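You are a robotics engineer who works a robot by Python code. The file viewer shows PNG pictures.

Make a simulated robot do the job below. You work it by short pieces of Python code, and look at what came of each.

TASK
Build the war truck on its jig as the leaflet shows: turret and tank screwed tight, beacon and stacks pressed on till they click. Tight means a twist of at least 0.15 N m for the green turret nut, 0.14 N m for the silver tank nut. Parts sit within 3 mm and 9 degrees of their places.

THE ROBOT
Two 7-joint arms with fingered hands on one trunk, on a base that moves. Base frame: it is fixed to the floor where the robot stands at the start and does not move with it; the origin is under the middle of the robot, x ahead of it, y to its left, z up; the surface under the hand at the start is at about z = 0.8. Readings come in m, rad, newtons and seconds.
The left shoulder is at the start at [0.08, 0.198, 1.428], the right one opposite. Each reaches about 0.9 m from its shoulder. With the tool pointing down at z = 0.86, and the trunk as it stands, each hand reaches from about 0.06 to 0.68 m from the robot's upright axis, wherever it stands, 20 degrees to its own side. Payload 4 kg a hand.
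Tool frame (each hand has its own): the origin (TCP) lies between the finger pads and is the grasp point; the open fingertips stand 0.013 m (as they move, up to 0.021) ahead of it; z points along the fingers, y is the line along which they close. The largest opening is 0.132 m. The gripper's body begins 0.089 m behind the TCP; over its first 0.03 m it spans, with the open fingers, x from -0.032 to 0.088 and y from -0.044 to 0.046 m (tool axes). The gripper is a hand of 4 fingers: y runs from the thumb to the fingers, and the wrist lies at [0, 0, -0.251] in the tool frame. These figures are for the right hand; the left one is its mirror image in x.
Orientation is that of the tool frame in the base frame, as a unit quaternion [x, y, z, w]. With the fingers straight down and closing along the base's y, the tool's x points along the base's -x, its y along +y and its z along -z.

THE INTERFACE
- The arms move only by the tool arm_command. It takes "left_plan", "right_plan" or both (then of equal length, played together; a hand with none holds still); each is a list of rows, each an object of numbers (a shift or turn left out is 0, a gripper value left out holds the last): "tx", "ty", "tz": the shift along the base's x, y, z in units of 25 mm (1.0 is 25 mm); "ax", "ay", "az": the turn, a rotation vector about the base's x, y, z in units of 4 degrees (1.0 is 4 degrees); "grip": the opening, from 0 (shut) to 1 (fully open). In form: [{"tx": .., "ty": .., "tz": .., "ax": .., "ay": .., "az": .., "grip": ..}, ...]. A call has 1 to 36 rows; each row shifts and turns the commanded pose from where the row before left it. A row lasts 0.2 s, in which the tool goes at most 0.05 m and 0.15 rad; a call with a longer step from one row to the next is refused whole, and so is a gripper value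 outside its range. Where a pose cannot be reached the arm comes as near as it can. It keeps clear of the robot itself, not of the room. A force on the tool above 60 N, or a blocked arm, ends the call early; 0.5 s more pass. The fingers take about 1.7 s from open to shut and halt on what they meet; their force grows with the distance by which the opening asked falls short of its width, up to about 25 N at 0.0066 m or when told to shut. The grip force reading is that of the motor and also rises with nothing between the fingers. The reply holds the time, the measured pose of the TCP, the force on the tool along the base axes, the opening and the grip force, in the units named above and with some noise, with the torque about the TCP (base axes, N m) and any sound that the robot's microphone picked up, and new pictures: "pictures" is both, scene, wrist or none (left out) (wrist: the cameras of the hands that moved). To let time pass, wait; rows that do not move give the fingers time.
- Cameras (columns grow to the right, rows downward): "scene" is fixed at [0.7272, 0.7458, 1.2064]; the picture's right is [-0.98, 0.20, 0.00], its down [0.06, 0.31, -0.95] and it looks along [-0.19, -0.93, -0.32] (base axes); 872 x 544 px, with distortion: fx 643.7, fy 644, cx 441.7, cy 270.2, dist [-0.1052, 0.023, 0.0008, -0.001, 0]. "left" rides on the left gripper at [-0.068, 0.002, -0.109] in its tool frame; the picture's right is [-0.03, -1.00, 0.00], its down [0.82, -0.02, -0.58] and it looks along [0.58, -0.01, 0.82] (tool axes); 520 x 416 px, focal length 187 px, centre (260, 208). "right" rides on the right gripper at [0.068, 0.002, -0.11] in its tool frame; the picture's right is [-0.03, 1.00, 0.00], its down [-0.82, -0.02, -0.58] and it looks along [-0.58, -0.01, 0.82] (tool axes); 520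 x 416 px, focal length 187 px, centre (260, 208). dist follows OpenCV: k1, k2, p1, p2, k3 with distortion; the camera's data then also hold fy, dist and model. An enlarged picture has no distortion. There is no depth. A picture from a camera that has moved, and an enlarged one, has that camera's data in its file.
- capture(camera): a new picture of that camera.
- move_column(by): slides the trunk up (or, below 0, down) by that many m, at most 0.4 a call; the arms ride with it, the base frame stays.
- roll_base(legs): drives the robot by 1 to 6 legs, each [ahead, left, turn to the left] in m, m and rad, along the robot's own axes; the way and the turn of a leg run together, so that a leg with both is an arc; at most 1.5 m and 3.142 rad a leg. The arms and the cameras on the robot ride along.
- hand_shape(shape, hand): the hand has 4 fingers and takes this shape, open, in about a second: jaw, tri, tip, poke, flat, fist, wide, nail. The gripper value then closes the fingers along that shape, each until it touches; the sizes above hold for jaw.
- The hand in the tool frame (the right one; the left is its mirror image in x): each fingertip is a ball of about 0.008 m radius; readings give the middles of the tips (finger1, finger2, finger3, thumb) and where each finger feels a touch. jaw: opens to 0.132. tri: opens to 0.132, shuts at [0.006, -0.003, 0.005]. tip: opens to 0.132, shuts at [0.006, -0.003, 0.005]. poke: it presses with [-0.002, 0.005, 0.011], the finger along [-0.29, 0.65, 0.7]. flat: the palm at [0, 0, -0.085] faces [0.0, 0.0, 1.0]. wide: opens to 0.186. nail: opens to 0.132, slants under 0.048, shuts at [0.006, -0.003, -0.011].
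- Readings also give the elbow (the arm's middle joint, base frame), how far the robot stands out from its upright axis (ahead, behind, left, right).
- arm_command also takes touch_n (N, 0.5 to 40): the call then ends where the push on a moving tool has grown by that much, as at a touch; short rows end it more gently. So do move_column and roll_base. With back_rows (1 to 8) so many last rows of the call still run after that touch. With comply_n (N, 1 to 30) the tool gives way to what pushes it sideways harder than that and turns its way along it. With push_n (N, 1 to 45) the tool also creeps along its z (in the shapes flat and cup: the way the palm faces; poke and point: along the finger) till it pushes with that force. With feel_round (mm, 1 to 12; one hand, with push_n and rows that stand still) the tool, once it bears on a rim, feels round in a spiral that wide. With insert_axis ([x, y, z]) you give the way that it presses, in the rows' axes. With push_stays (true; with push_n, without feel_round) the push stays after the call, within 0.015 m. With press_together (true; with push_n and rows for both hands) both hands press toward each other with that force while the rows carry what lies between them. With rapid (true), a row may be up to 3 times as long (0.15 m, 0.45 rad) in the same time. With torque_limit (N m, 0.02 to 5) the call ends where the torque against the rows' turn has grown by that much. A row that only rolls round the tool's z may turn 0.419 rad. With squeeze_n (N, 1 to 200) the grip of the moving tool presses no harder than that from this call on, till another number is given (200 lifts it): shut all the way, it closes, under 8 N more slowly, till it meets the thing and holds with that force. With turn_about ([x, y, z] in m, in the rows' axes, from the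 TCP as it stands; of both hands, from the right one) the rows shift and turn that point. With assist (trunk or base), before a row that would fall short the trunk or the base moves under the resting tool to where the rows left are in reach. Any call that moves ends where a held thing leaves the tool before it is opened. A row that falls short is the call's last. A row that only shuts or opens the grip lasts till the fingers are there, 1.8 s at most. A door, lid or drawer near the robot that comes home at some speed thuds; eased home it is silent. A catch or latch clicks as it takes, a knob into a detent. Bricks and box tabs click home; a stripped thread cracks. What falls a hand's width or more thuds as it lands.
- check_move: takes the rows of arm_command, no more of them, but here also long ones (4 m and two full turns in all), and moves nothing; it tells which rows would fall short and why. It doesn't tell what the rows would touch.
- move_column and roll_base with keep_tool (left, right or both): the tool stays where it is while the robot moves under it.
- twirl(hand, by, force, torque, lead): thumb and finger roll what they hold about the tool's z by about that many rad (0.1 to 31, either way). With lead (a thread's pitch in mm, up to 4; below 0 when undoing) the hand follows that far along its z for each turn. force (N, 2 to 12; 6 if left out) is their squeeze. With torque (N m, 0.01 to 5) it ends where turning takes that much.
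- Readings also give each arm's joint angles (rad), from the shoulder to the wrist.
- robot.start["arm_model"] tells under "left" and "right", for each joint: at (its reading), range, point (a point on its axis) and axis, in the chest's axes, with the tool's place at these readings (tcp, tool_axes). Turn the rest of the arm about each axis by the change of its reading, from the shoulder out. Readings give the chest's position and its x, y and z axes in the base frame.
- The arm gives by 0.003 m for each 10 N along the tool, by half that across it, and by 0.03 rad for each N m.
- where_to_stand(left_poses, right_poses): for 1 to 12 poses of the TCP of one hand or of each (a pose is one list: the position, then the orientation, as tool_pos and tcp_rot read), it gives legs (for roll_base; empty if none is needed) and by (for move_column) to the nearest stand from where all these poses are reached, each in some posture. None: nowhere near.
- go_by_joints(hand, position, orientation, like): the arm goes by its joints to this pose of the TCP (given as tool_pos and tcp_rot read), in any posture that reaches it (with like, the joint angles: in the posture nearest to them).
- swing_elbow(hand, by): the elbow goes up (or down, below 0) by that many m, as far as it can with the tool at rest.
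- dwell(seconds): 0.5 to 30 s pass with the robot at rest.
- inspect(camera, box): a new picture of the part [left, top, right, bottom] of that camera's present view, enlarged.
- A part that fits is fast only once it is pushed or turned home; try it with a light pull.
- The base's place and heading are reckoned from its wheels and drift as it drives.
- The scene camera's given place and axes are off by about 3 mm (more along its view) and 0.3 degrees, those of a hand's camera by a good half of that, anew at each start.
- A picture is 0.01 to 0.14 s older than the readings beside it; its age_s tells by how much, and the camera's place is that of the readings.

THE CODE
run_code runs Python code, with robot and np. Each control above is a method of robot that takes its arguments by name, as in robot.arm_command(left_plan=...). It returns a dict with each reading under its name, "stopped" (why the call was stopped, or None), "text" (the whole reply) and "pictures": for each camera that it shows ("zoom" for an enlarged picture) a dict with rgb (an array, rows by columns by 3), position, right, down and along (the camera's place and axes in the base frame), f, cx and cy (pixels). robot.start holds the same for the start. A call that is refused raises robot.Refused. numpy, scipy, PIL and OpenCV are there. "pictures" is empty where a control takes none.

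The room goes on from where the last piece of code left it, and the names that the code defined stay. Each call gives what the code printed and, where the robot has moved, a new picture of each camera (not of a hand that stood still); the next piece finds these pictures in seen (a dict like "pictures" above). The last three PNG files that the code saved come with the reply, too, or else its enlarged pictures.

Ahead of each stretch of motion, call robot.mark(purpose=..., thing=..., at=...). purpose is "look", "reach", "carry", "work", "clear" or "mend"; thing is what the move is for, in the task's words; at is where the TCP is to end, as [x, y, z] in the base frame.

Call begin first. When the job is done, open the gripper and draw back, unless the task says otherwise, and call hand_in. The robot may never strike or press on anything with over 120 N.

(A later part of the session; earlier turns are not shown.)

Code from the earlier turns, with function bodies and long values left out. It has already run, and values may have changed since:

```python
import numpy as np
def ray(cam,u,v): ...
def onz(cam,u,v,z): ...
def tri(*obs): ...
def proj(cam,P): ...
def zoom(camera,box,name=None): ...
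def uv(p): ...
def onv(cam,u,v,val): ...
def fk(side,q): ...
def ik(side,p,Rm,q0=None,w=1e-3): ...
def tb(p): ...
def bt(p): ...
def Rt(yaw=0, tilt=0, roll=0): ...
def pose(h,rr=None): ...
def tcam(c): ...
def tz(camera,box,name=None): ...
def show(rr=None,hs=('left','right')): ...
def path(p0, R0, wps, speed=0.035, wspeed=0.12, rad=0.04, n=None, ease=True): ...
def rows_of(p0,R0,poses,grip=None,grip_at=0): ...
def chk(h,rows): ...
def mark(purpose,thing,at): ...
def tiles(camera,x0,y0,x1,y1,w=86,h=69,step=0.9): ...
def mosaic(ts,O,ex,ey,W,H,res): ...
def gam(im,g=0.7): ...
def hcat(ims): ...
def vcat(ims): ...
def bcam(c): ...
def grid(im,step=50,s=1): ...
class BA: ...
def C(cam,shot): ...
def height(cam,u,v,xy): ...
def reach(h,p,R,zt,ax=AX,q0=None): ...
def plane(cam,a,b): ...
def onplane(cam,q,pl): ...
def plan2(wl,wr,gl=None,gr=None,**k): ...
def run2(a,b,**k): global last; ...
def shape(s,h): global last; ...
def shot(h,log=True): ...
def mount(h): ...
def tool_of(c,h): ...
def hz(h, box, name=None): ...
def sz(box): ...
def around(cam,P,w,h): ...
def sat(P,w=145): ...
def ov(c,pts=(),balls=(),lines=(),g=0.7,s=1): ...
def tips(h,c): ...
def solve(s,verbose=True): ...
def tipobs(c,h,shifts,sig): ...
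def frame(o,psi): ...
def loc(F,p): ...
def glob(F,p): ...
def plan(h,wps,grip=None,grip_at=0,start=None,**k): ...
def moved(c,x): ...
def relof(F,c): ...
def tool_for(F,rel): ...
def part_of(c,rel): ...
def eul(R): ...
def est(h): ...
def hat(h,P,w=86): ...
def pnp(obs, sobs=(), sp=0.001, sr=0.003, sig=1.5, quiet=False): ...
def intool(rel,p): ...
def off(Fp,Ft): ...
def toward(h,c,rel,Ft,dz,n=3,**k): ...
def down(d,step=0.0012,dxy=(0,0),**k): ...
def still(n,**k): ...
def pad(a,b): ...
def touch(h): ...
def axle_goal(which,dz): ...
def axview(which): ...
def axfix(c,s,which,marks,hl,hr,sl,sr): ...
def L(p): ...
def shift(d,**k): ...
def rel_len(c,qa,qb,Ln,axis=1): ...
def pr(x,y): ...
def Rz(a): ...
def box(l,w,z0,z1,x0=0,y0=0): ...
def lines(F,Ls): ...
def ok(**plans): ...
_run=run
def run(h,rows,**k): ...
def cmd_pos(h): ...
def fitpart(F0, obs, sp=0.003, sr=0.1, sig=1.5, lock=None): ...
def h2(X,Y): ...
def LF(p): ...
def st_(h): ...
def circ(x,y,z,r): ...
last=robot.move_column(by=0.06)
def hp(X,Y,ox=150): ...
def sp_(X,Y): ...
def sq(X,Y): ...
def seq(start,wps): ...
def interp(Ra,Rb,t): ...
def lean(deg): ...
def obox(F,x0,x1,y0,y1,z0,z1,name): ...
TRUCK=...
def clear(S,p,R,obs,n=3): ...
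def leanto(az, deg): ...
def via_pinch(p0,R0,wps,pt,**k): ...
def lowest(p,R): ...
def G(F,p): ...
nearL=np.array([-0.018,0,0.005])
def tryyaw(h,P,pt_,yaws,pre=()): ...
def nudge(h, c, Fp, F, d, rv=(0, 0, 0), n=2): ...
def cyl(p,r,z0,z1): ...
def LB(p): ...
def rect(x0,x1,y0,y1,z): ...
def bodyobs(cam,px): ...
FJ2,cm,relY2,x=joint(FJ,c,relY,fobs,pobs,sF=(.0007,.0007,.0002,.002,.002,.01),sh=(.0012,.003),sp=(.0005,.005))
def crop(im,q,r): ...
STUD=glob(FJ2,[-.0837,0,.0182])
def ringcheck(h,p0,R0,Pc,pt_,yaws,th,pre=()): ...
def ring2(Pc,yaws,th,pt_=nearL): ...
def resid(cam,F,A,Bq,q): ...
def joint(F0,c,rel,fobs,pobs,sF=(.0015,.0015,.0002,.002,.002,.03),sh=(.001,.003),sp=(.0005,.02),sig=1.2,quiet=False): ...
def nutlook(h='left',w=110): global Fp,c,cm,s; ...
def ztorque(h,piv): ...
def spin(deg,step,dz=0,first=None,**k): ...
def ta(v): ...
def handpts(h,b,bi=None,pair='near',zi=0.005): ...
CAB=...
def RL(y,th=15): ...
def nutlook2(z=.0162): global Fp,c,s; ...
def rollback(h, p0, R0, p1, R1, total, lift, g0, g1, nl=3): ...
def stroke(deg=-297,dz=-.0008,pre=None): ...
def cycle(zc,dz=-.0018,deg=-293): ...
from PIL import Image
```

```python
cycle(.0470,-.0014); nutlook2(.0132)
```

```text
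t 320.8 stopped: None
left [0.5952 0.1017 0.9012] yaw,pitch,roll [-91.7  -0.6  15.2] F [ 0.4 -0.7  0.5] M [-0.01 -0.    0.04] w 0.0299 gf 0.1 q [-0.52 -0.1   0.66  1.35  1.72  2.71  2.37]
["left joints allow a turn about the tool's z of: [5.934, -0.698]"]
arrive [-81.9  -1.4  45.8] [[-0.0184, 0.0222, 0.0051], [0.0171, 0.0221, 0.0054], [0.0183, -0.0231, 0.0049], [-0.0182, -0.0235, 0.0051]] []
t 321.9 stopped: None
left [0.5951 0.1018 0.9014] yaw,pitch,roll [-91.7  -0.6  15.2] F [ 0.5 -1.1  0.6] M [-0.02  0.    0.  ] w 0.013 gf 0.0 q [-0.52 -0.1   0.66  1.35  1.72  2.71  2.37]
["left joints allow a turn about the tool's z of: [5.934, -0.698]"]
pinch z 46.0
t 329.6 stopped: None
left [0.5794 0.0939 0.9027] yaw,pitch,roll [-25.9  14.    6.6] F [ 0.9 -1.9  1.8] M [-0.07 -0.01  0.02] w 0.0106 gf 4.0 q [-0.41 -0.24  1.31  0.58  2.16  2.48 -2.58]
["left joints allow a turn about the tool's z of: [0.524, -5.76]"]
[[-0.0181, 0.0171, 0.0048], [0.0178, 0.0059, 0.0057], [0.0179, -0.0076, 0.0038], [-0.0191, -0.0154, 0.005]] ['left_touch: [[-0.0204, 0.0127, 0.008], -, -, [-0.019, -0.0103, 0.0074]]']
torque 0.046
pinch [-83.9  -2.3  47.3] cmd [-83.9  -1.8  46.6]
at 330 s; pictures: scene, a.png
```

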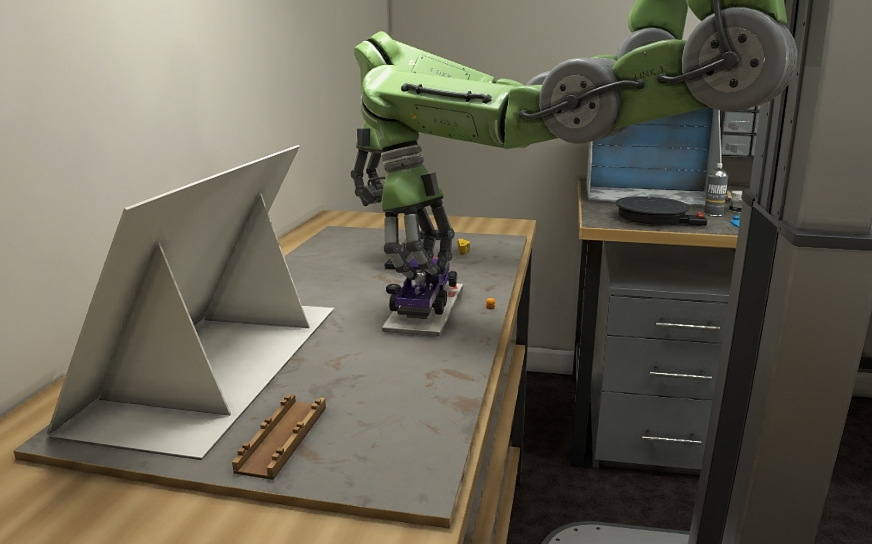

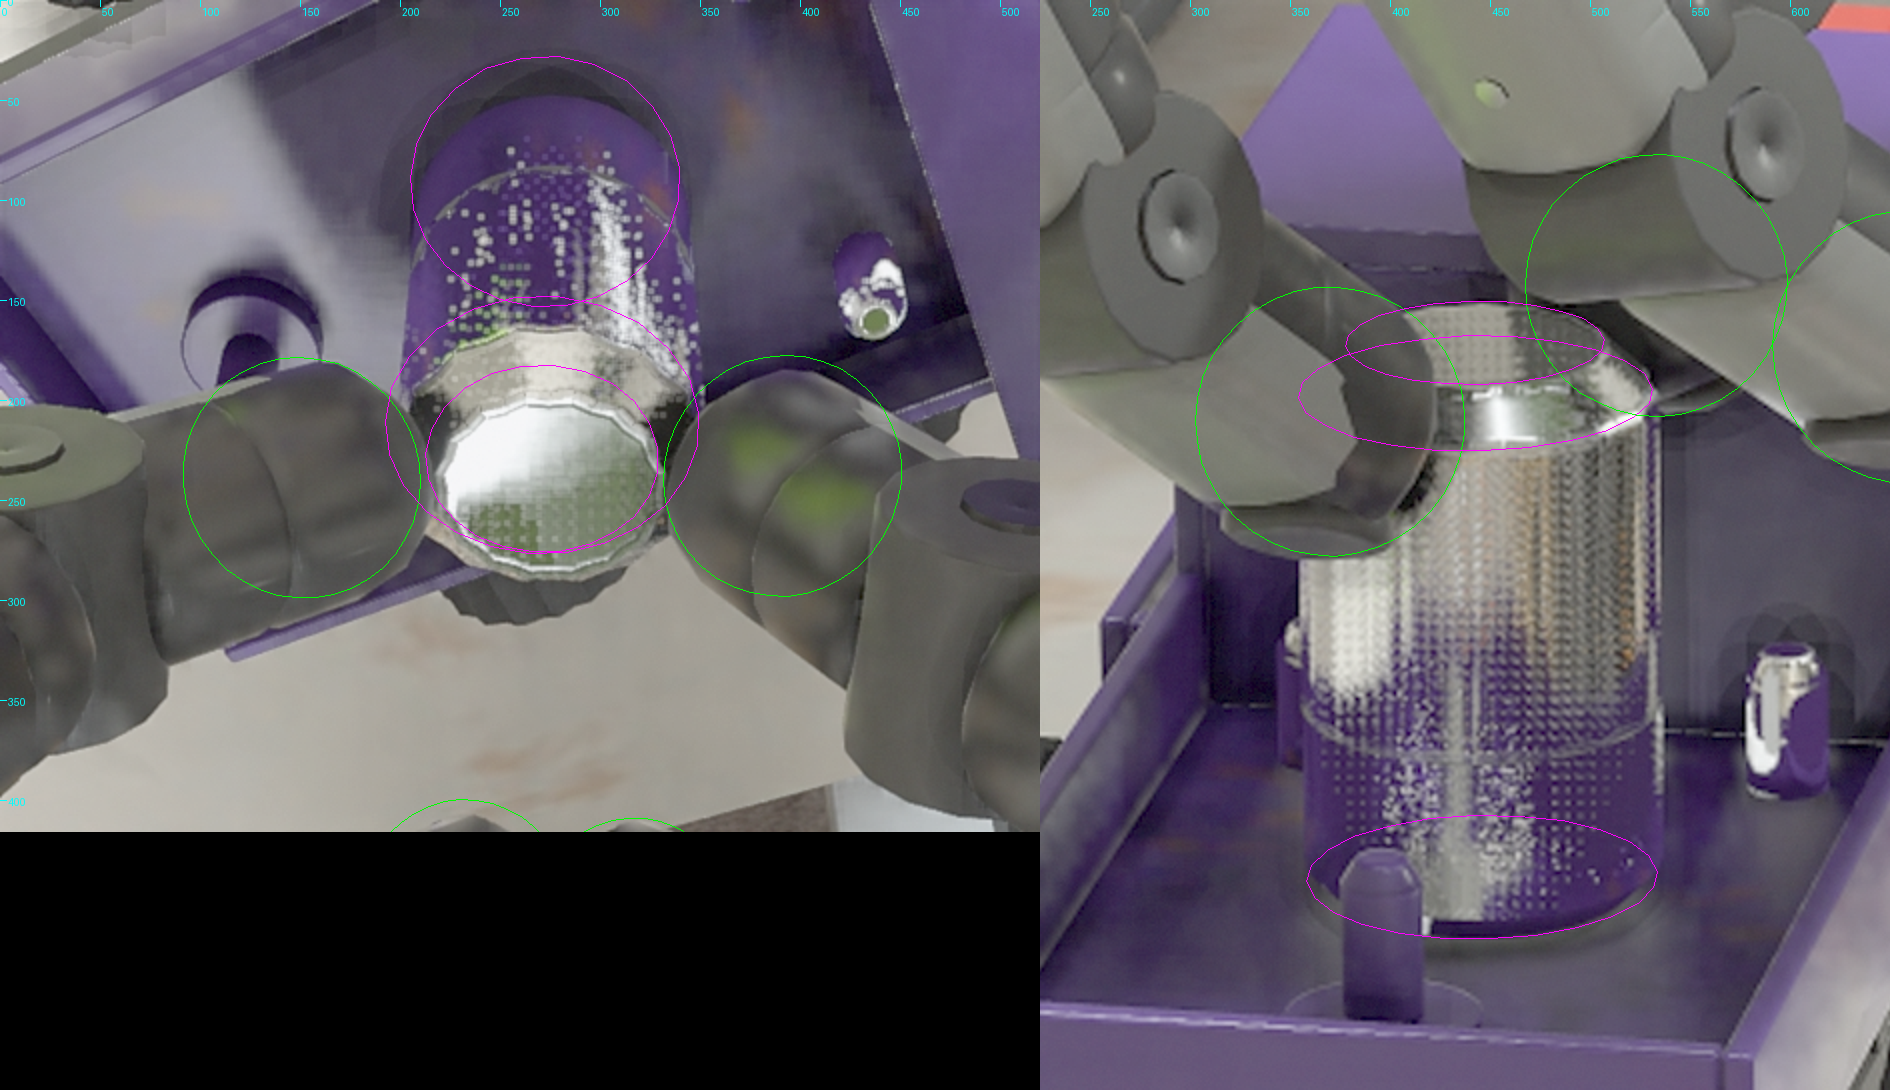

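```python
cycle(.0468,-.0016); nutlook2(.0126)
```

```text
t 335.3 stopped: None
left [0.5939 0.105  0.902 ] yaw,pitch,roll [-91.5  -0.6  14.8] F [ 0.6 -0.4  0.1] M [-0.02  0.03 -0.03] w 0.0305 gf 0.1 q [-0.52 -0.11  0.66  1.36  1.73  2.71  2.37]
["left joints allow a turn about the tool's z of: [5.934, -0.698]"]
arrive [-85.1  -2.6  46.7] [[-0.0182, 0.0221, 0.0048], [0.0179, 0.023, 0.0056], [0.0183, -0.0233, 0.0051], [-0.019, -0.0228, 0.0047]] []
t 336.4 stopped: None
left [0.5944 0.1031 0.9014] yaw,pitch,roll [-91.6  -0.7  14.7] F [-0.6 -0.9  0.2] M [0.   0.   0.03] w 0.0176 gf 0.1 q [-0.52 -0.11  0.66  1.36  1.73  2.71  2.38]
["left joints allow a turn about the tool's z of: [5.934, -0.698]"]
pinch z 46.1
t 344.1 stopped: None
left [0.5795 0.0943 0.904 ] yaw,pitch,roll [-25.5  13.    6.3] F [ 1.  -0.6  4.5] M [-0.05 -0.09  0.03] w 0.0112 gf 4.5 q [-0.41 -0.26  1.32  0.61  2.17  2.47 -2.56]
["left joints allow a turn about the tool's z of: [0.524, -5.76]"]
[[-0.0176, 0.0146, 0.0042], [0.0186, 0.0033, 0.0042], [0.0181, -0.0067, 0.0047], [-0.0187, -0.0131, 0.0025]] ['left_touch: [[-0.0193, 0.009, 0.0088], -, -, [-0.0204, -0.0092, 0.0067]]']
torque 0.033
pinch [-83.7  -1.3  48.3] cmd [-83.3  -1.8  46.3]
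at 344 s; pictures: scene, a.png
```

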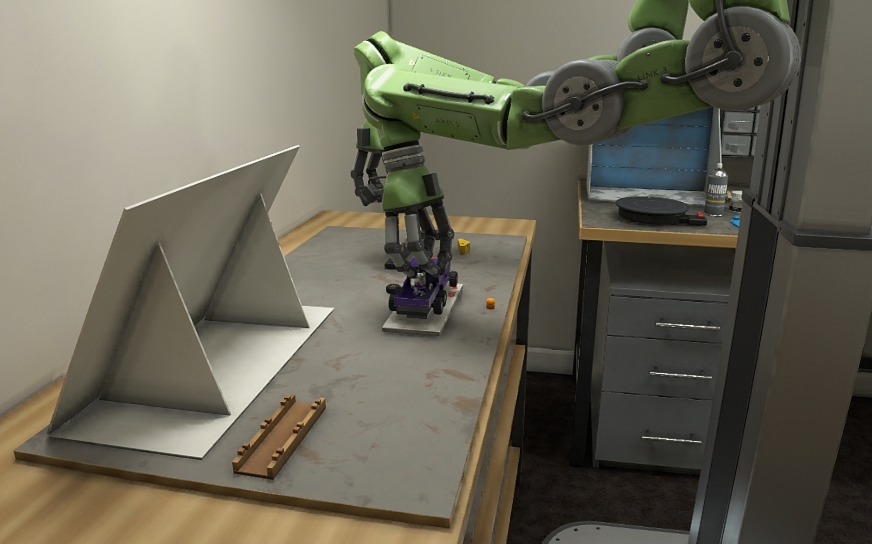

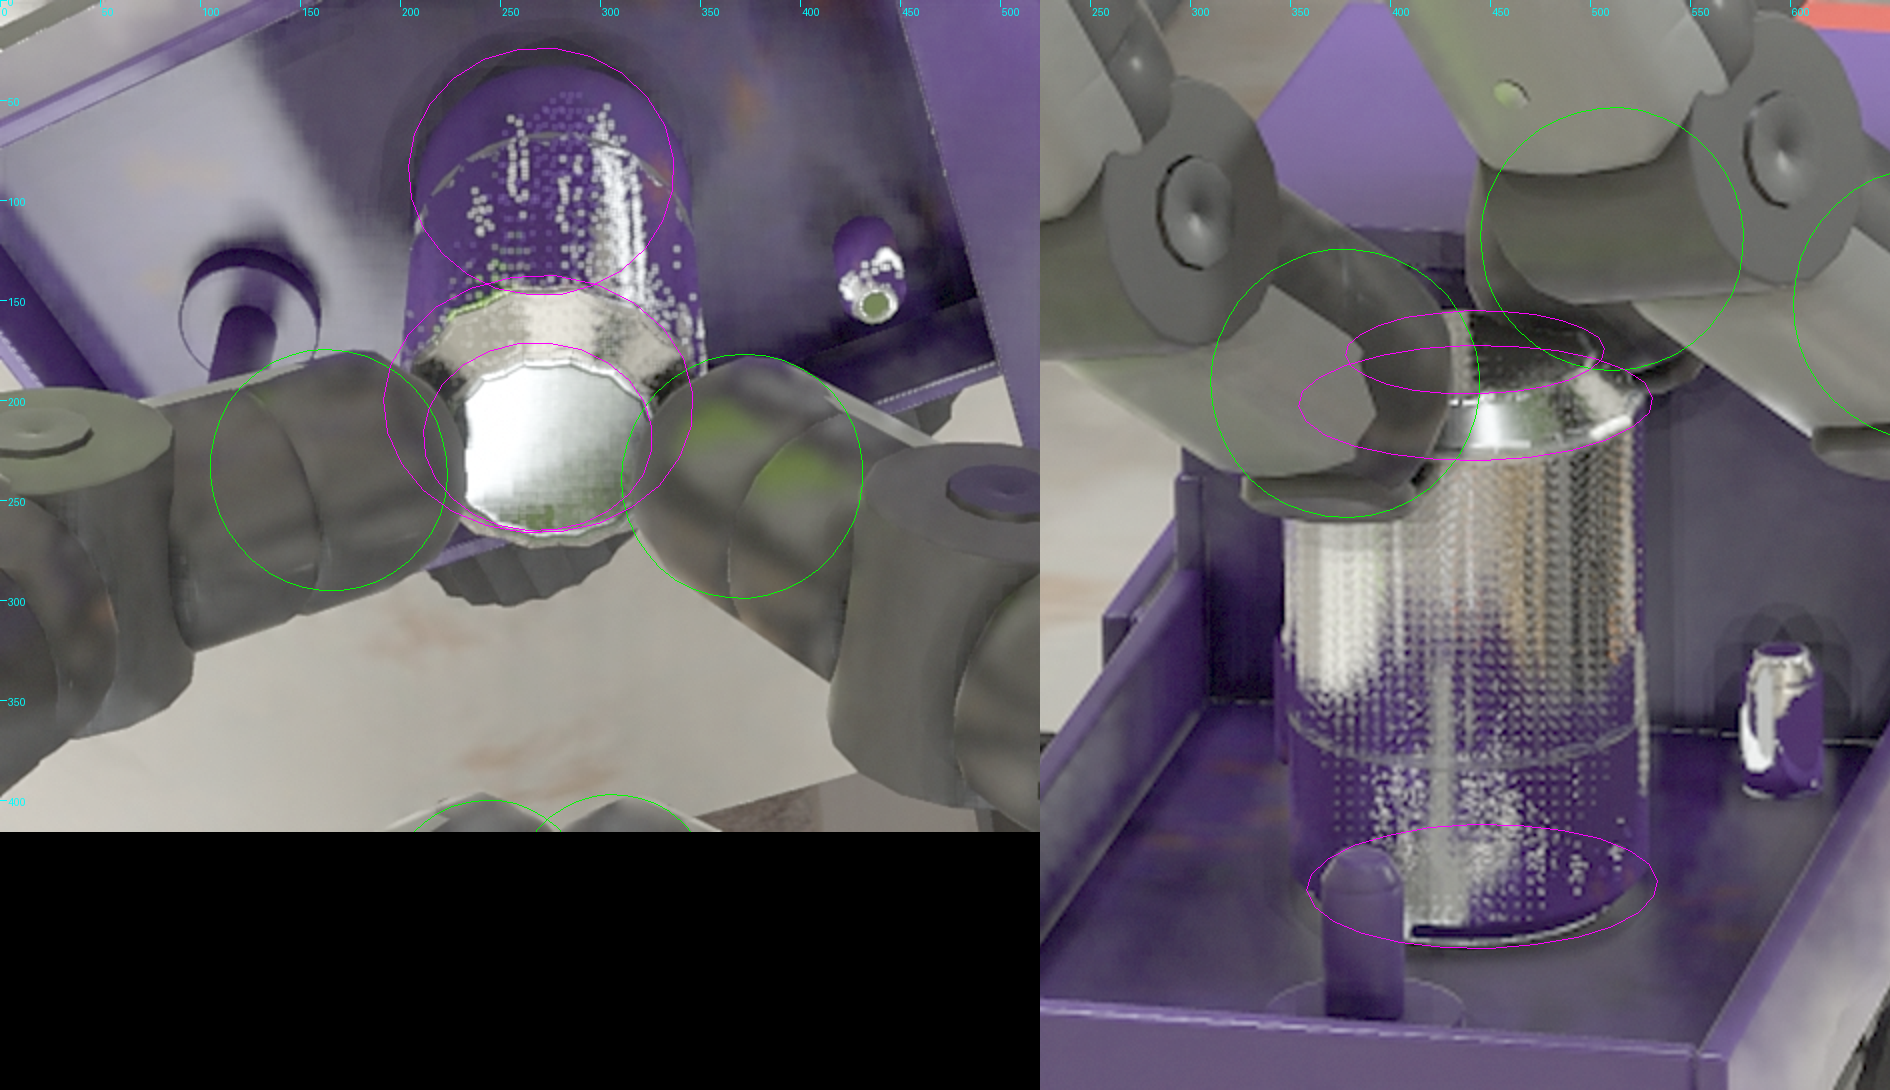

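```python
print(len(CAB),len(TRUCK))
for o in CAB: print(o)
Image.fromarray(np.zeros((8,8,3),np.uint8)).save('t.png')
```

```text
4 13
((array([0.5975, 0.0337, 0.8541]), array([[ 0.023 ,  0.9997,  0.0016],
       [-0.9997,  0.023 ,  0.0003],
       [ 0.0003, -0.0016,  1.    ]])), array([-0.0238, -0.025 ,  0.    ]), array([0.0208, 0.025 , 0.0366]), 'roof')
((array([0.5979, 0.0038, 0.8458]), array([[ 0.0217,  0.9998,  0.    ],
       [-0.9998,  0.0217, -0.0003],
       [-0.0003, -0.    ,  1.    ]])), array([-0.0324, -0.0023,  0.    ]), array([-0.0278,  0.0023,  0.0504]), 'post')
((array([0.5975, 0.0337, 0.8541]), array([[ 0.023 ,  0.9997,  0.0016],
       [-0.9997,  0.023 ,  0.0003],
       [ 0.0003, -0.0016,  1.    ]])), array([-0.1   , -0.0255,  0.    ]), array([0.0766, 0.0255, 0.0125]), 'bed')
((array([0.5975, 0.0337, 0.8541]), array([[ 0.023 ,  0.9997,  0.0016],
       [-0.9997,  0.023 ,  0.0003],
       [ 0.0003, -0.0016,  1.    ]])), array([-0.084 , -0.0025,  0.    ]), array([-0.079 ,  0.0025,  0.018 ]), 'sparepeg')
at 344 s; pictures: t.png
```

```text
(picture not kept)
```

```python
S=handpts('left',.0185,.008,'near',zi=.005)
for th in (15,20,25):
  for z in (.046,.044,.042,.0405):
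    o=[]
    for y in range(270,-31,-15):
        R=RL(y,th);p=glob(FJ2,[-.0837,0,z])-R@nearL
        o.append(clear(S,p,R,CAB[:2],1)[0][0])
    print(th,z,[float(a) for a in o])
Image.fromarray(np.zeros((8,8,3),np.uint8)).save('t.png')
```

```text
15 0.046 [20.3, 13.1, 6.2, 2.3, 0.1, -1.1, -1.3, -0.6, 1.3, 0.5, 0.5, 0.5, 0.4, 0.4, 0.4, 0.4, 1.0, -0.8, -1.3, -1.0, 0.4]
15 0.044 [19.9, 12.2, 5.0, 0.6, -1.7, -2.8, -3.0, -2.1, -0.3, -1.5, -1.5, -1.5, -1.5, -1.5, -1.5, -1.5, -0.7, -2.4, -3.1, -2.7, -1.4]
15 0.042 [19.5, 11.5, 3.7, -1.0, -3.4, -4.3, -4.5, -3.9, -1.9, -1.5, -1.5, -1.5, -1.6, -1.6, -1.6, -1.6, -2.2, -4.1, -4.6, -4.2, -3.1]
15 0.0405 [19.3, 11.1, 2.8, -2.1, -4.6, -5.7, -5.8, -5.2, -3.1, -3.0, -3.0, -3.0, -3.1, -3.1, -3.1, -3.1, -3.5, -5.4, -5.8, -5.7, -4.1]
20 0.046 [19.8, 12.3, 5.6, 1.9, -0.1, -1.3, -1.4, -0.6, 1.3, 3.4, 3.4, 3.4, 3.4, 3.4, 3.4, 3.4, 0.9, -0.8, -1.4, -1.2, 0.1]
20 0.044 [19.3, 11.4, 4.2, 0.2, -2.0, -3.0, -3.1, -2.2, -0.2, 1.4, 1.4, 1.4, 1.4, 1.4, 1.4, 1.4, -0.7, -2.4, -3.2, -2.8, -1.7]
20 0.042 [18.9, 10.7, 2.8, -1.5, -3.7, -4.5, -4.6, -4.0, -1.9, -0.6, -0.6, -0.6, -0.6, -0.6, -0.6, -0.6, -2.2, -4.2, -4.7, -4.5, -3.4]
20 0.0405 [18.7, 10.3, 1.9, -2.7, -4.9, -6.0, -6.0, -5.3, -3.1, -1.5, -1.5, -1.5, -1.5, -1.5, -1.5, -1.4, -3.5, -5.5, -6.0, -5.9, -4.5]
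25 0.046 [19.1, 11.5, 4.9, 1.5, -0.4, -1.5, -1.6, -0.7, 1.3, 5.3, 6.4, 6.3, 6.3, 6.3, 6.3, 4.4, 0.9, -0.9, -1.6, -1.4, -0.3]
25 0.044 [18.6, 10.6, 3.3, -0.3, -2.3, -3.2, -3.3, -2.4, -0.2, 4.0, 4.4, 4.3, 4.3, 4.3, 4.3, 3.0, -0.7, -2.5, -3.4, -3.1, -2.1]
25 0.042 [18.3, 9.9, 1.9, -2.1, -4.1, -4.7, -4.7, -4.2, -1.9, 2.4, 2.4, 2.3, 2.3, 2.3, 2.3, 1.9, -2.3, -4.4, -4.8, -4.7, -3.8]
25 0.0405 [18.0, 9.3, 1.0, -3.3, -5.3, -6.2, -6.2, -5.4, -3.0, 0.9, 0.9, 0.8, 0.8, 0.8, 0.8, 0.9, -3.6, -5.7, -6.2, -6.2, -4.9]
at 344 s; pictures: t.png
```

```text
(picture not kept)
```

```python
cycle(.0466,-.0016); nutlook2(.0121)
```

```text
t 350.7 stopped: None
left [0.5961 0.1041 0.9016] yaw,pitch,roll [-91.8  -0.3  15.3] F [-0.  -0.7  0.8] M [-0.01  0.03  0.  ] w 0.0279 gf 0.1 q [-0.52 -0.1   0.65  1.35  1.72  2.72  2.36]
["left joints allow a turn about the tool's z of: [5.934, -0.698]"]
arrive [-84.3  -0.5  46.2] [[-0.0181, 0.0223, 0.0057], [0.0176, 0.0228, 0.006], [0.0176, -0.0224, 0.0066], [-0.0181, -0.024, 0.0056]] []
t 351.8 stopped: None
left [0.5953 0.104  0.9001] yaw,pitch,roll [-91.8  -0.4  15.4] F [ 0.4 -0.1 -0.1] M [-0.    0.03  0.  ] w 0.0115 gf 2.1 q [-0.52 -0.1   0.65  1.35  1.72  2.71  2.37]
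["left joints allow a turn about the tool's z of: [5.934, -0.698]"]
pinch z 44.7
t 359.4 stopped: None
left [0.5813 0.0942 0.9044] yaw,pitch,roll [-25.9  13.5   6.7] F [ 0.  -1.8  6.9] M [-0.09 -0.12  0.02] w 0.0102 gf 4.8 q [-0.41 -0.23  1.3   0.59  2.16  2.48 -2.58]
["left joints allow a turn about the tool's z of: [0.524, -5.76]"]
[[-0.0176, 0.0142, 0.004], [0.0185, 0.0055, 0.0038], [0.0182, -0.0063, 0.0037], [-0.0185, -0.0126, 0.0041]] ['left_touch: [[-0.0185, 0.0093, 0.0078], -, -, [-0.0192, -0.007, 0.0084]]']
torque 0.047
pinch [-83.6  -0.6  48.9] cmd [-83.6  -1.4  46.2]
at 359 s; pictures: scene, a.png
```

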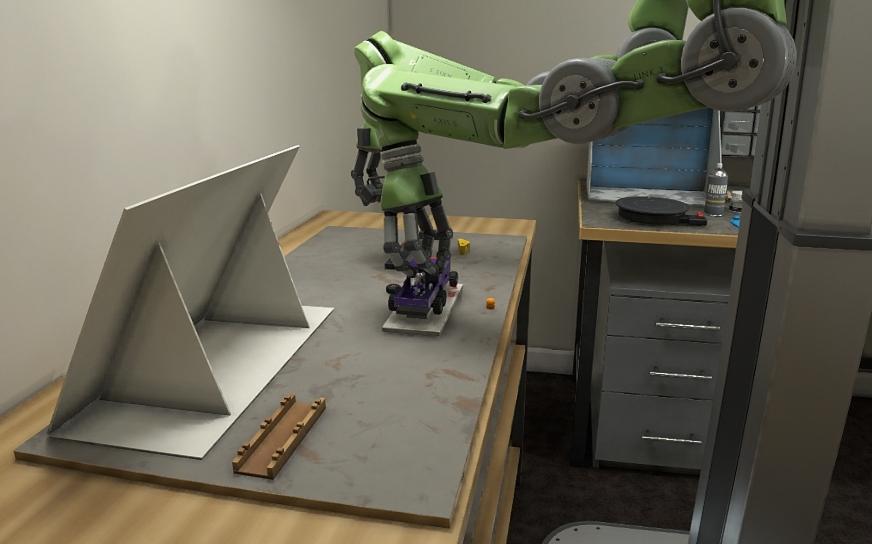

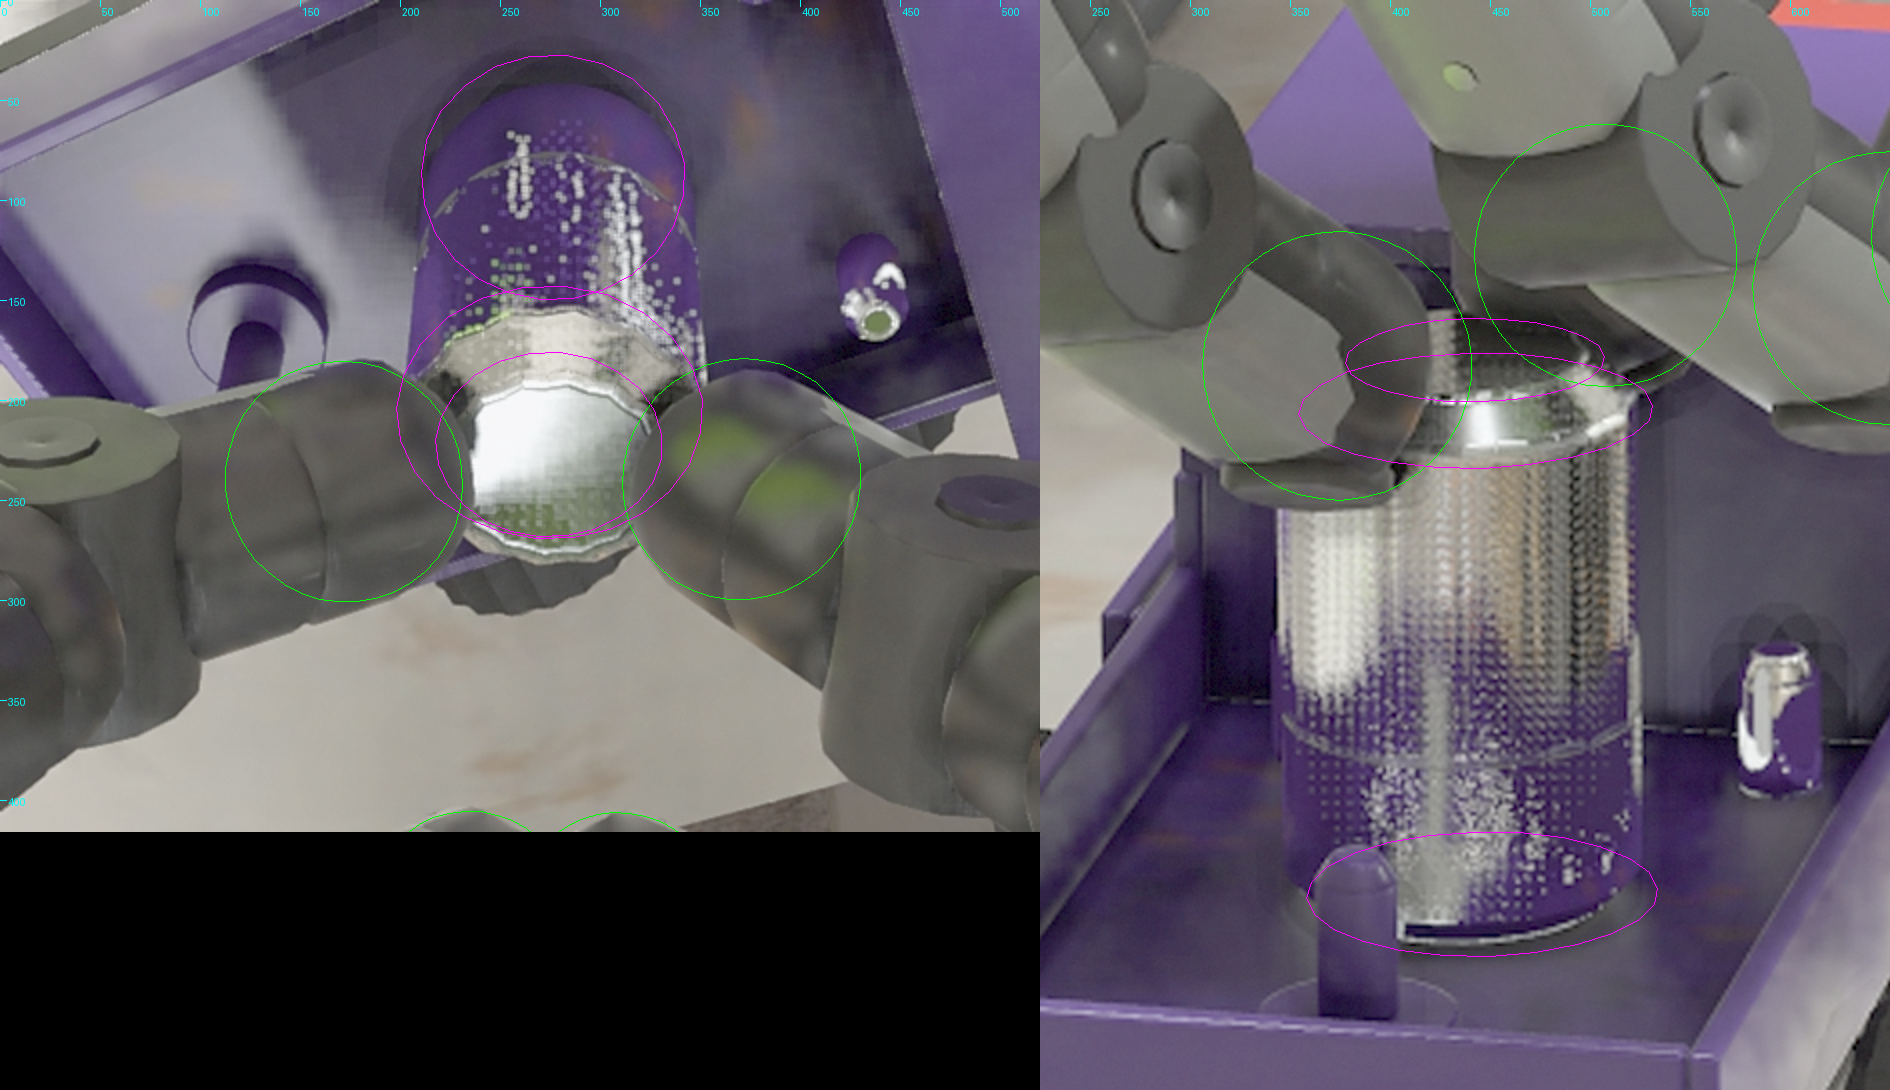

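```python
R1=RL(298,8);zc=.0405;p1=glob(FJ2,[-.0838,-.0015,zc])-R1@nearL
print(clear(handpts('left',.0235),p1,R1,CAB))
for y in (298,280,260,245,235): 
    R=RL(y,8);print(y,clear(handpts('left',.0185,.008),glob(FJ2,[-.0837,0,zc])-R@nearL,R,CAB,2))
p0,R0=st_('left')
rows,ps=rollback('left',p0,R0,p1,R1,324,.018,.2,.225)
print(len(rows),ok(left_plan=rows))
# clearance along the way
print([float(clear(handpts('left',.0235),p,R,CAB,1)[0][0]) for p,R in ps])
Image.fromarray(np.zeros((8,8,3),np.uint8)).save('t.png')
```

```text
[(np.float64(7.1), 'roof', [-18.0, -35.0, -2.0]), (np.float64(9.9), 'bed', [-21.0, -24.0, 13.0]), (np.float64(14.2), 'sparepeg', [15.0, 24.0, 13.0])]
298 [(np.float64(6.7), 'roof', [-18.0, -33.0, -4.0]), (np.float64(9.9), 'bed', [-21.0, -20.0, 13.0])]
280 [(np.float64(9.9), 'bed', [-21.0, -20.0, 13.0]), (np.float64(10.4), 'sparepeg', [15.0, 9.0, 13.0])]
260 [(np.float64(9.9), 'bed', [-21.0, -20.0, 13.0]), (np.float64(10.4), 'sparepeg', [15.0, -9.0, 13.0])]
245 [(np.float64(6.8), 'roof', [-18.0, 36.0, -6.0]), (np.float64(9.9), 'bed', [-21.0, -20.0, 13.0])]
235 [(np.float64(1.6), 'roof', [-18.0, 36.0, -6.0]), (np.float64(9.9), 'bed', [-21.0, -20.0, 13.0])]
24 True
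[1.5, 5.8, 11.7, 11.3, 14.7, 12.3, 10.5, 13.2, 20.4, 16.4, 11.3, 10.0, 12.2, 12.1, 10.0, 12.8, 19.8, 19.3, 15.9, 13.1, 10.3, 8.4, 7.1]
at 359 s; pictures: scene, t.png
```

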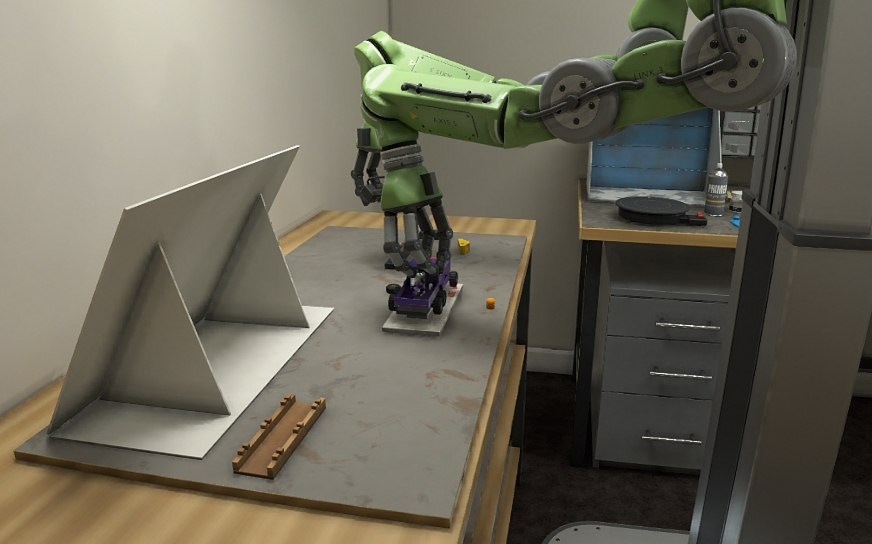

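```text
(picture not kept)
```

```python
zc=.0395;p1=glob(FJ2,[-.0838,-.0015,zc])-R1@nearL
rows,ps=rollback('left',p0,R0,p1,R1,324,.018,.2,.225)
mark('work','tank nut',p1)
run('left',rows+[{}, {}, {}]);touch('left')
F0=bt(last['left_wrist_force']);M0=bt(last['left_moment']);print(F0,M0)
nutlook2(.0127)
```

```text
t 366.6 stopped: None
left [0.5842 0.1033 0.8938] yaw,pitch,roll [-62.    4.3   7.4] F [ 0.9 -0.5 -0.5] M [ 0.02 -0.03  0.02] w 0.0311 gf 0.1 q [-0.44 -0.11  0.64  1.39  1.86  2.74  2.84]
["left joints allow a turn about the tool's z of: [6.283, -0.175]"]
[[-0.0177, 0.0233, 0.0047], [0.0179, 0.0233, 0.0056], [0.0175, -0.0228, 0.0053], [-0.019, -0.0232, 0.0057]] []
[ 0.8626 -0.5058 -0.5   ] [ 0.0247 -0.033   0.02  ]
pinch [-84.8  -3.8  39.9] cmd [-84.4  -2.2  39.7]
at 367 s; pictures: scene, left, a.png
```

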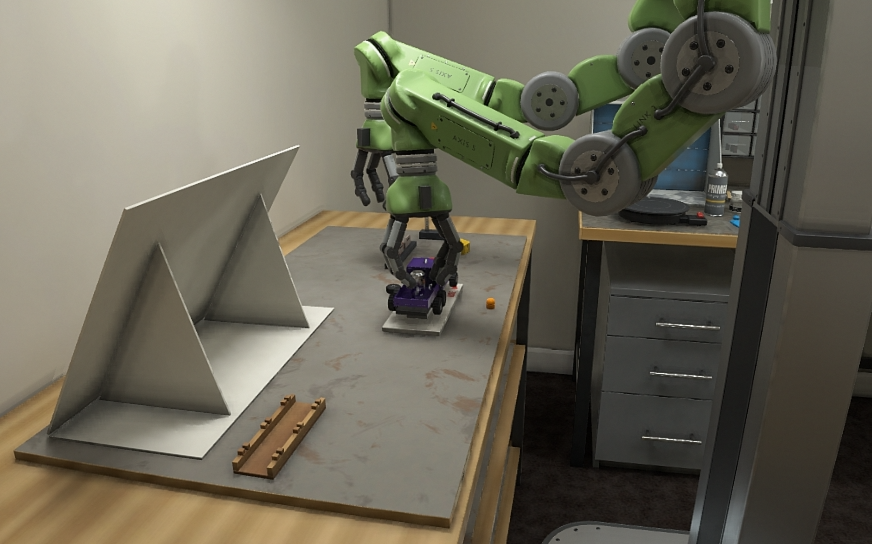

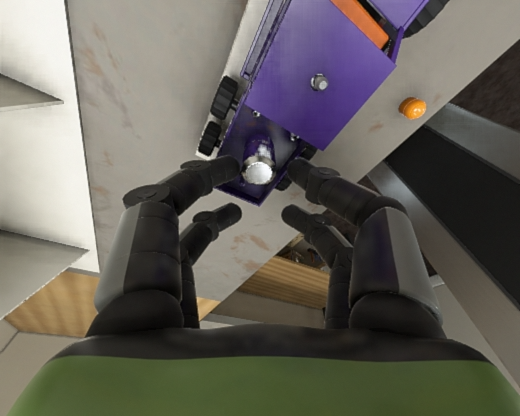

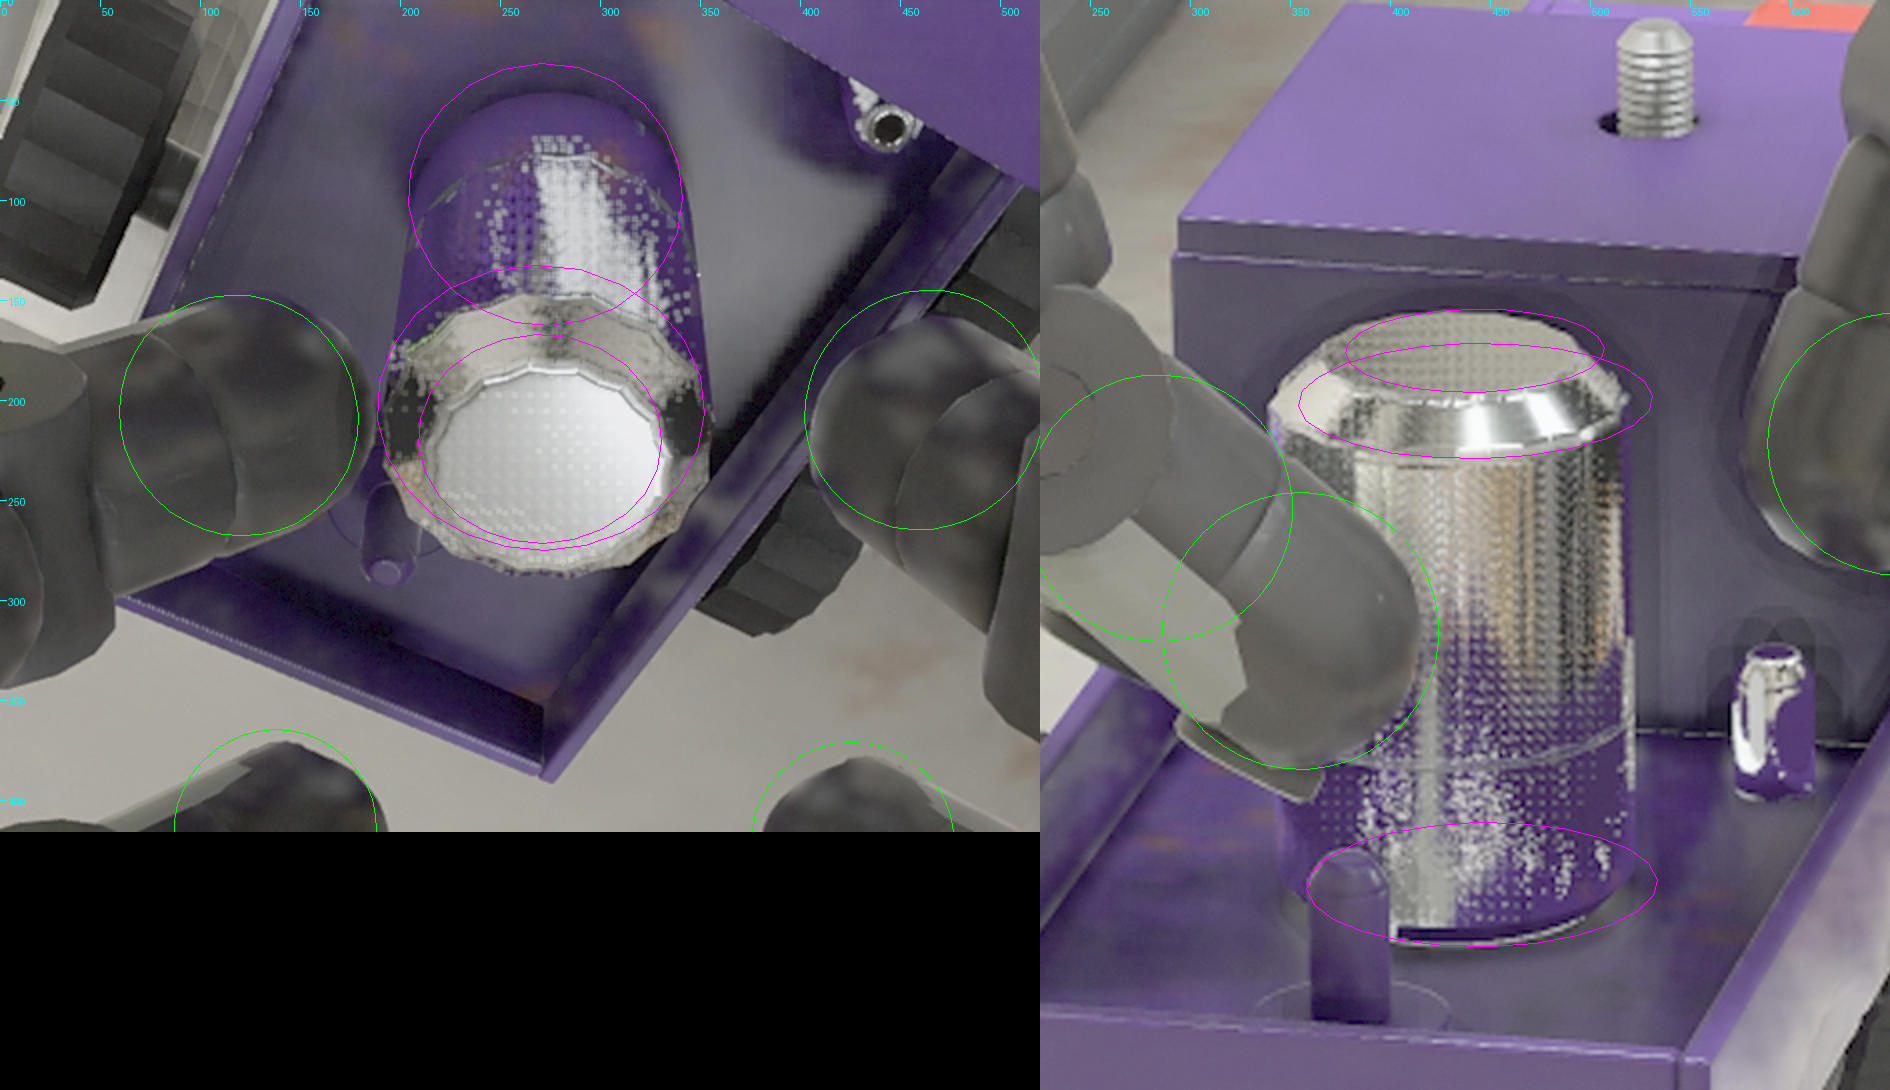

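```python
run('left',[shift([.0017,-.0003,0]),shift([.0017,-.0003,0]),dict(grip=0.0),{},{},{}],squeeze_n=22);touch('left')
print('torque',ztorque('left',STUD))
nutlook2(.0127)
```

```text
t 369.0 stopped: None
left [0.5902 0.1013 0.8919] yaw,pitch,roll [-62.    4.3   7.4] F [-0.4 -0.2 -0.1] M [0.03 0.03 0.01] w 0.0136 gf 22.1 q [-0.43 -0.09  0.62  1.37  1.87  2.73  2.85]
["left joints allow a turn about the tool's z of: [6.283, -0.175]"]
[[-0.0173, 0.0161, 0.0049], [0.0184, 0.006, 0.005], [0.0171, -0.0053, 0.0054], [-0.0178, -0.0193, 0.0047]] ['left_touch: [[-0.0186, 0.0095, 0.0044], -, -, [-0.0178, -0.0119, 0.0043]]']
torque 0.015989691094719486
pinch [-82.9   2.5  38.5] cmd [-83.2   1.1  40.3]
at 369 s; pictures: scene, left, a.png
```

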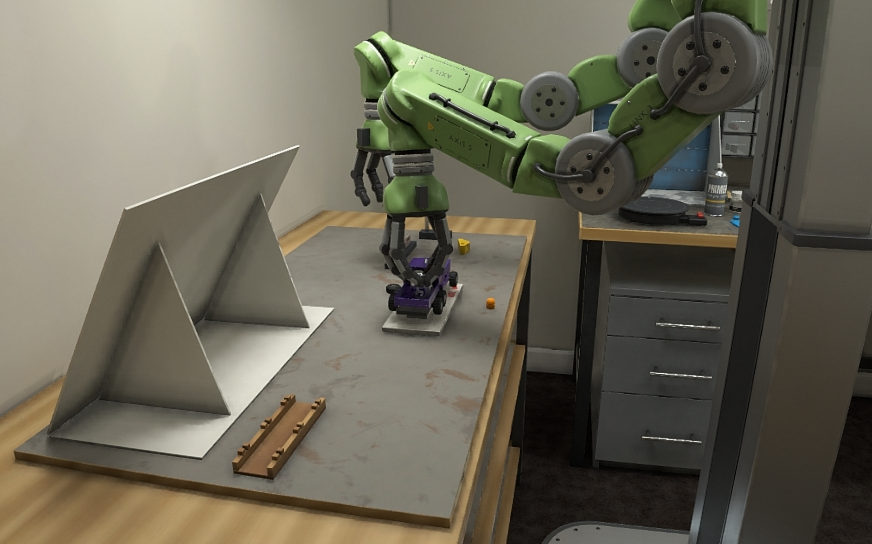

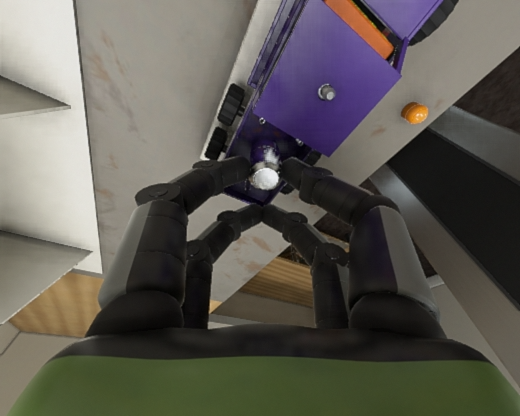

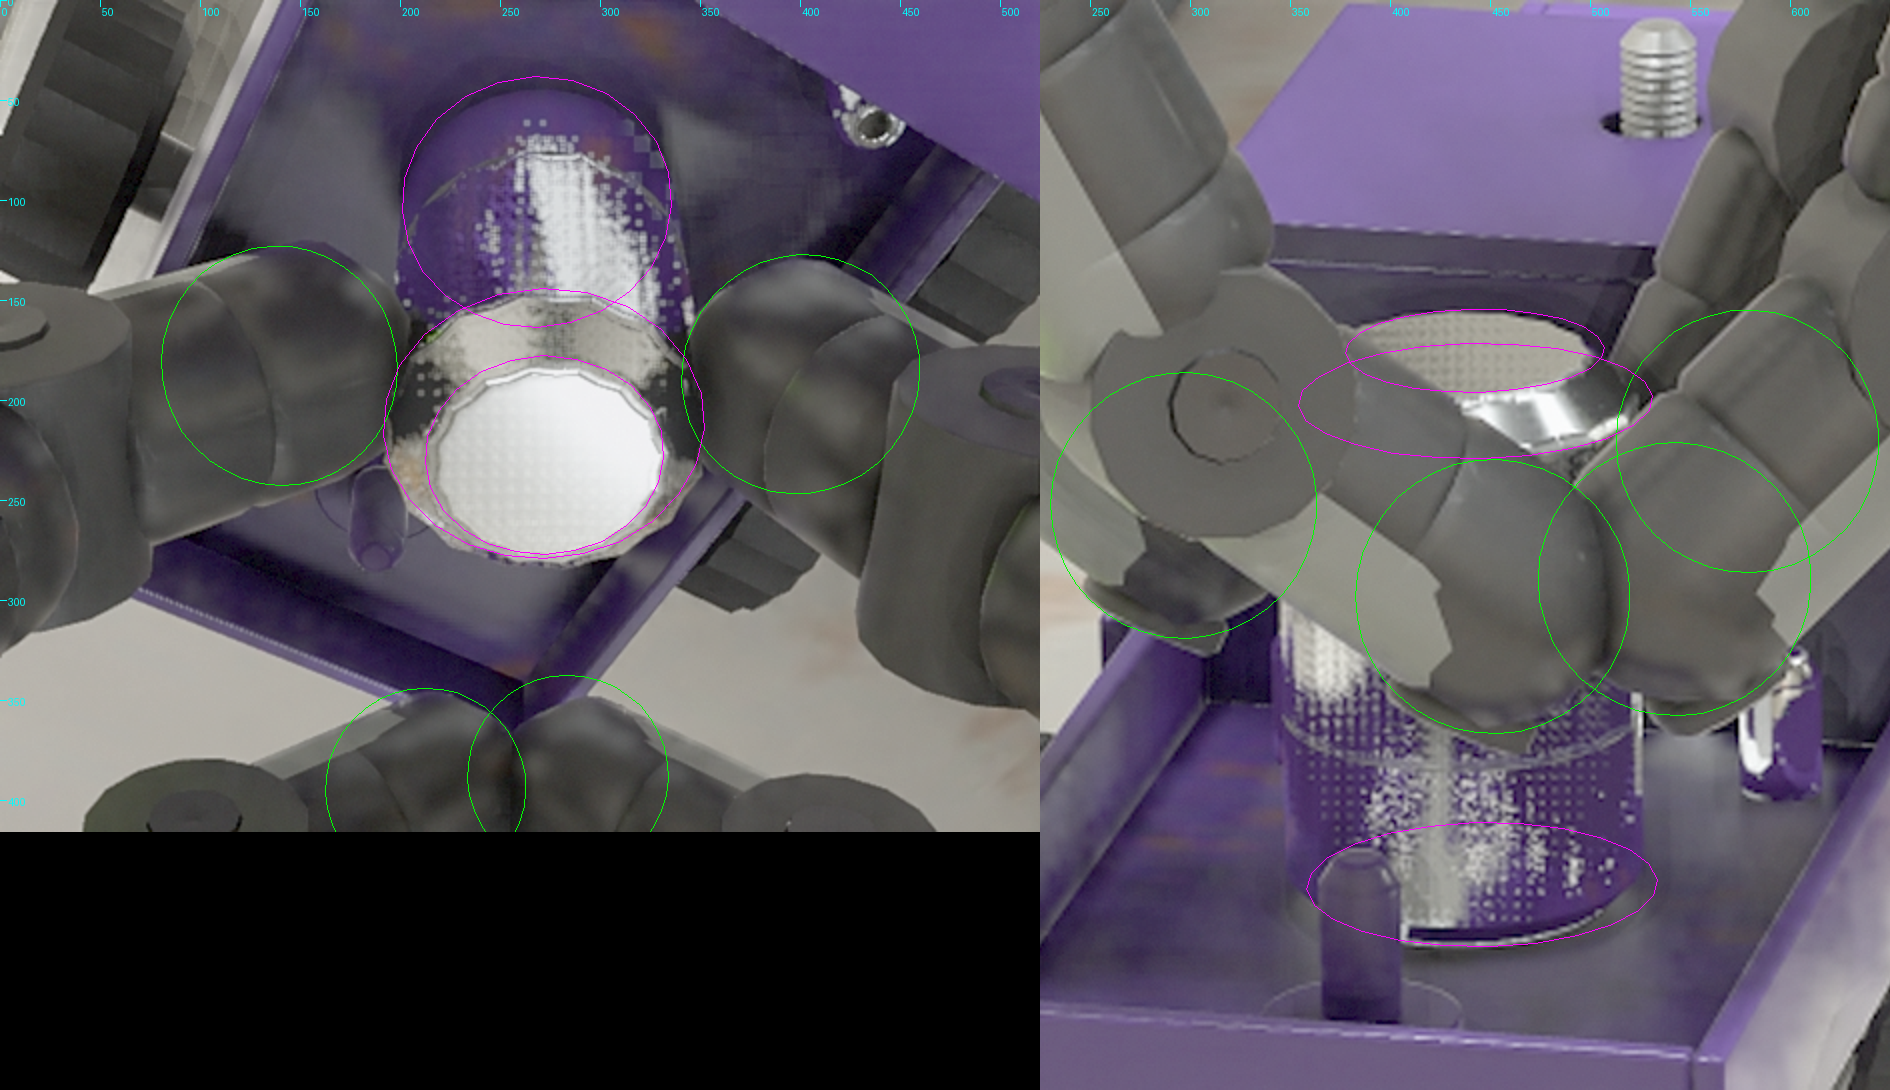

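```python
J0=sat(glob(FJ2,[-.03,0,-.015]),100)['rgb'].copy()
def tight(h,pt,piv,deg,step,lim,dz=0):
    offv=pose(h)[1]@pt;n=int(round(abs(deg)/step))
    rows=[dict(az=float(np.sign(deg)*step/4),tz=float(dz/0.025/2 if i<2 else 0)) for i in range(n)]
    t=robot.check_move(**{h+'_plan':rows},turn_about=ta(offv))['text'];assert t.startswith('every'),t
    _run(h,rows,turn_about=ta(offv),torque_limit=lim);touch(h);print('torque',round(ztorque(h,piv),3))
ptL=nearL+[0,-.0015,0]
tight('left',ptL,STUD,-40,2,0.17,dz=-.0012)
nutlook2(.0127)
```

```text
t 374.0 stopped: None
left [0.601  0.1021 0.8909] yaw,pitch,roll [-101.3   -1.2    7.9] F [-0.3 -3.6  1.5] M [-0.05 -0.02  0.13] w 0.0131 gf 22.0 q [-0.45 -0.14  0.66  1.39  1.99  2.53  2.33]
["left joints allow a turn about the tool's z of: [5.76, -0.698]"]
[[-0.0183, 0.014, 0.0038], [0.0177, 0.0057, 0.0041], [0.0182, -0.0048, 0.004], [-0.0191, -0.0157, 0.0044]] ['left_touch: [[-0.0169, 0.0103, 0.0054], -, -, [-0.0181, -0.0113, 0.0048]]']
torque 0.117
pinch [-82.    1.5  37.8] cmd [-82.7   1.3  38.4]
at 374 s; pictures: scene, left, a.png
```

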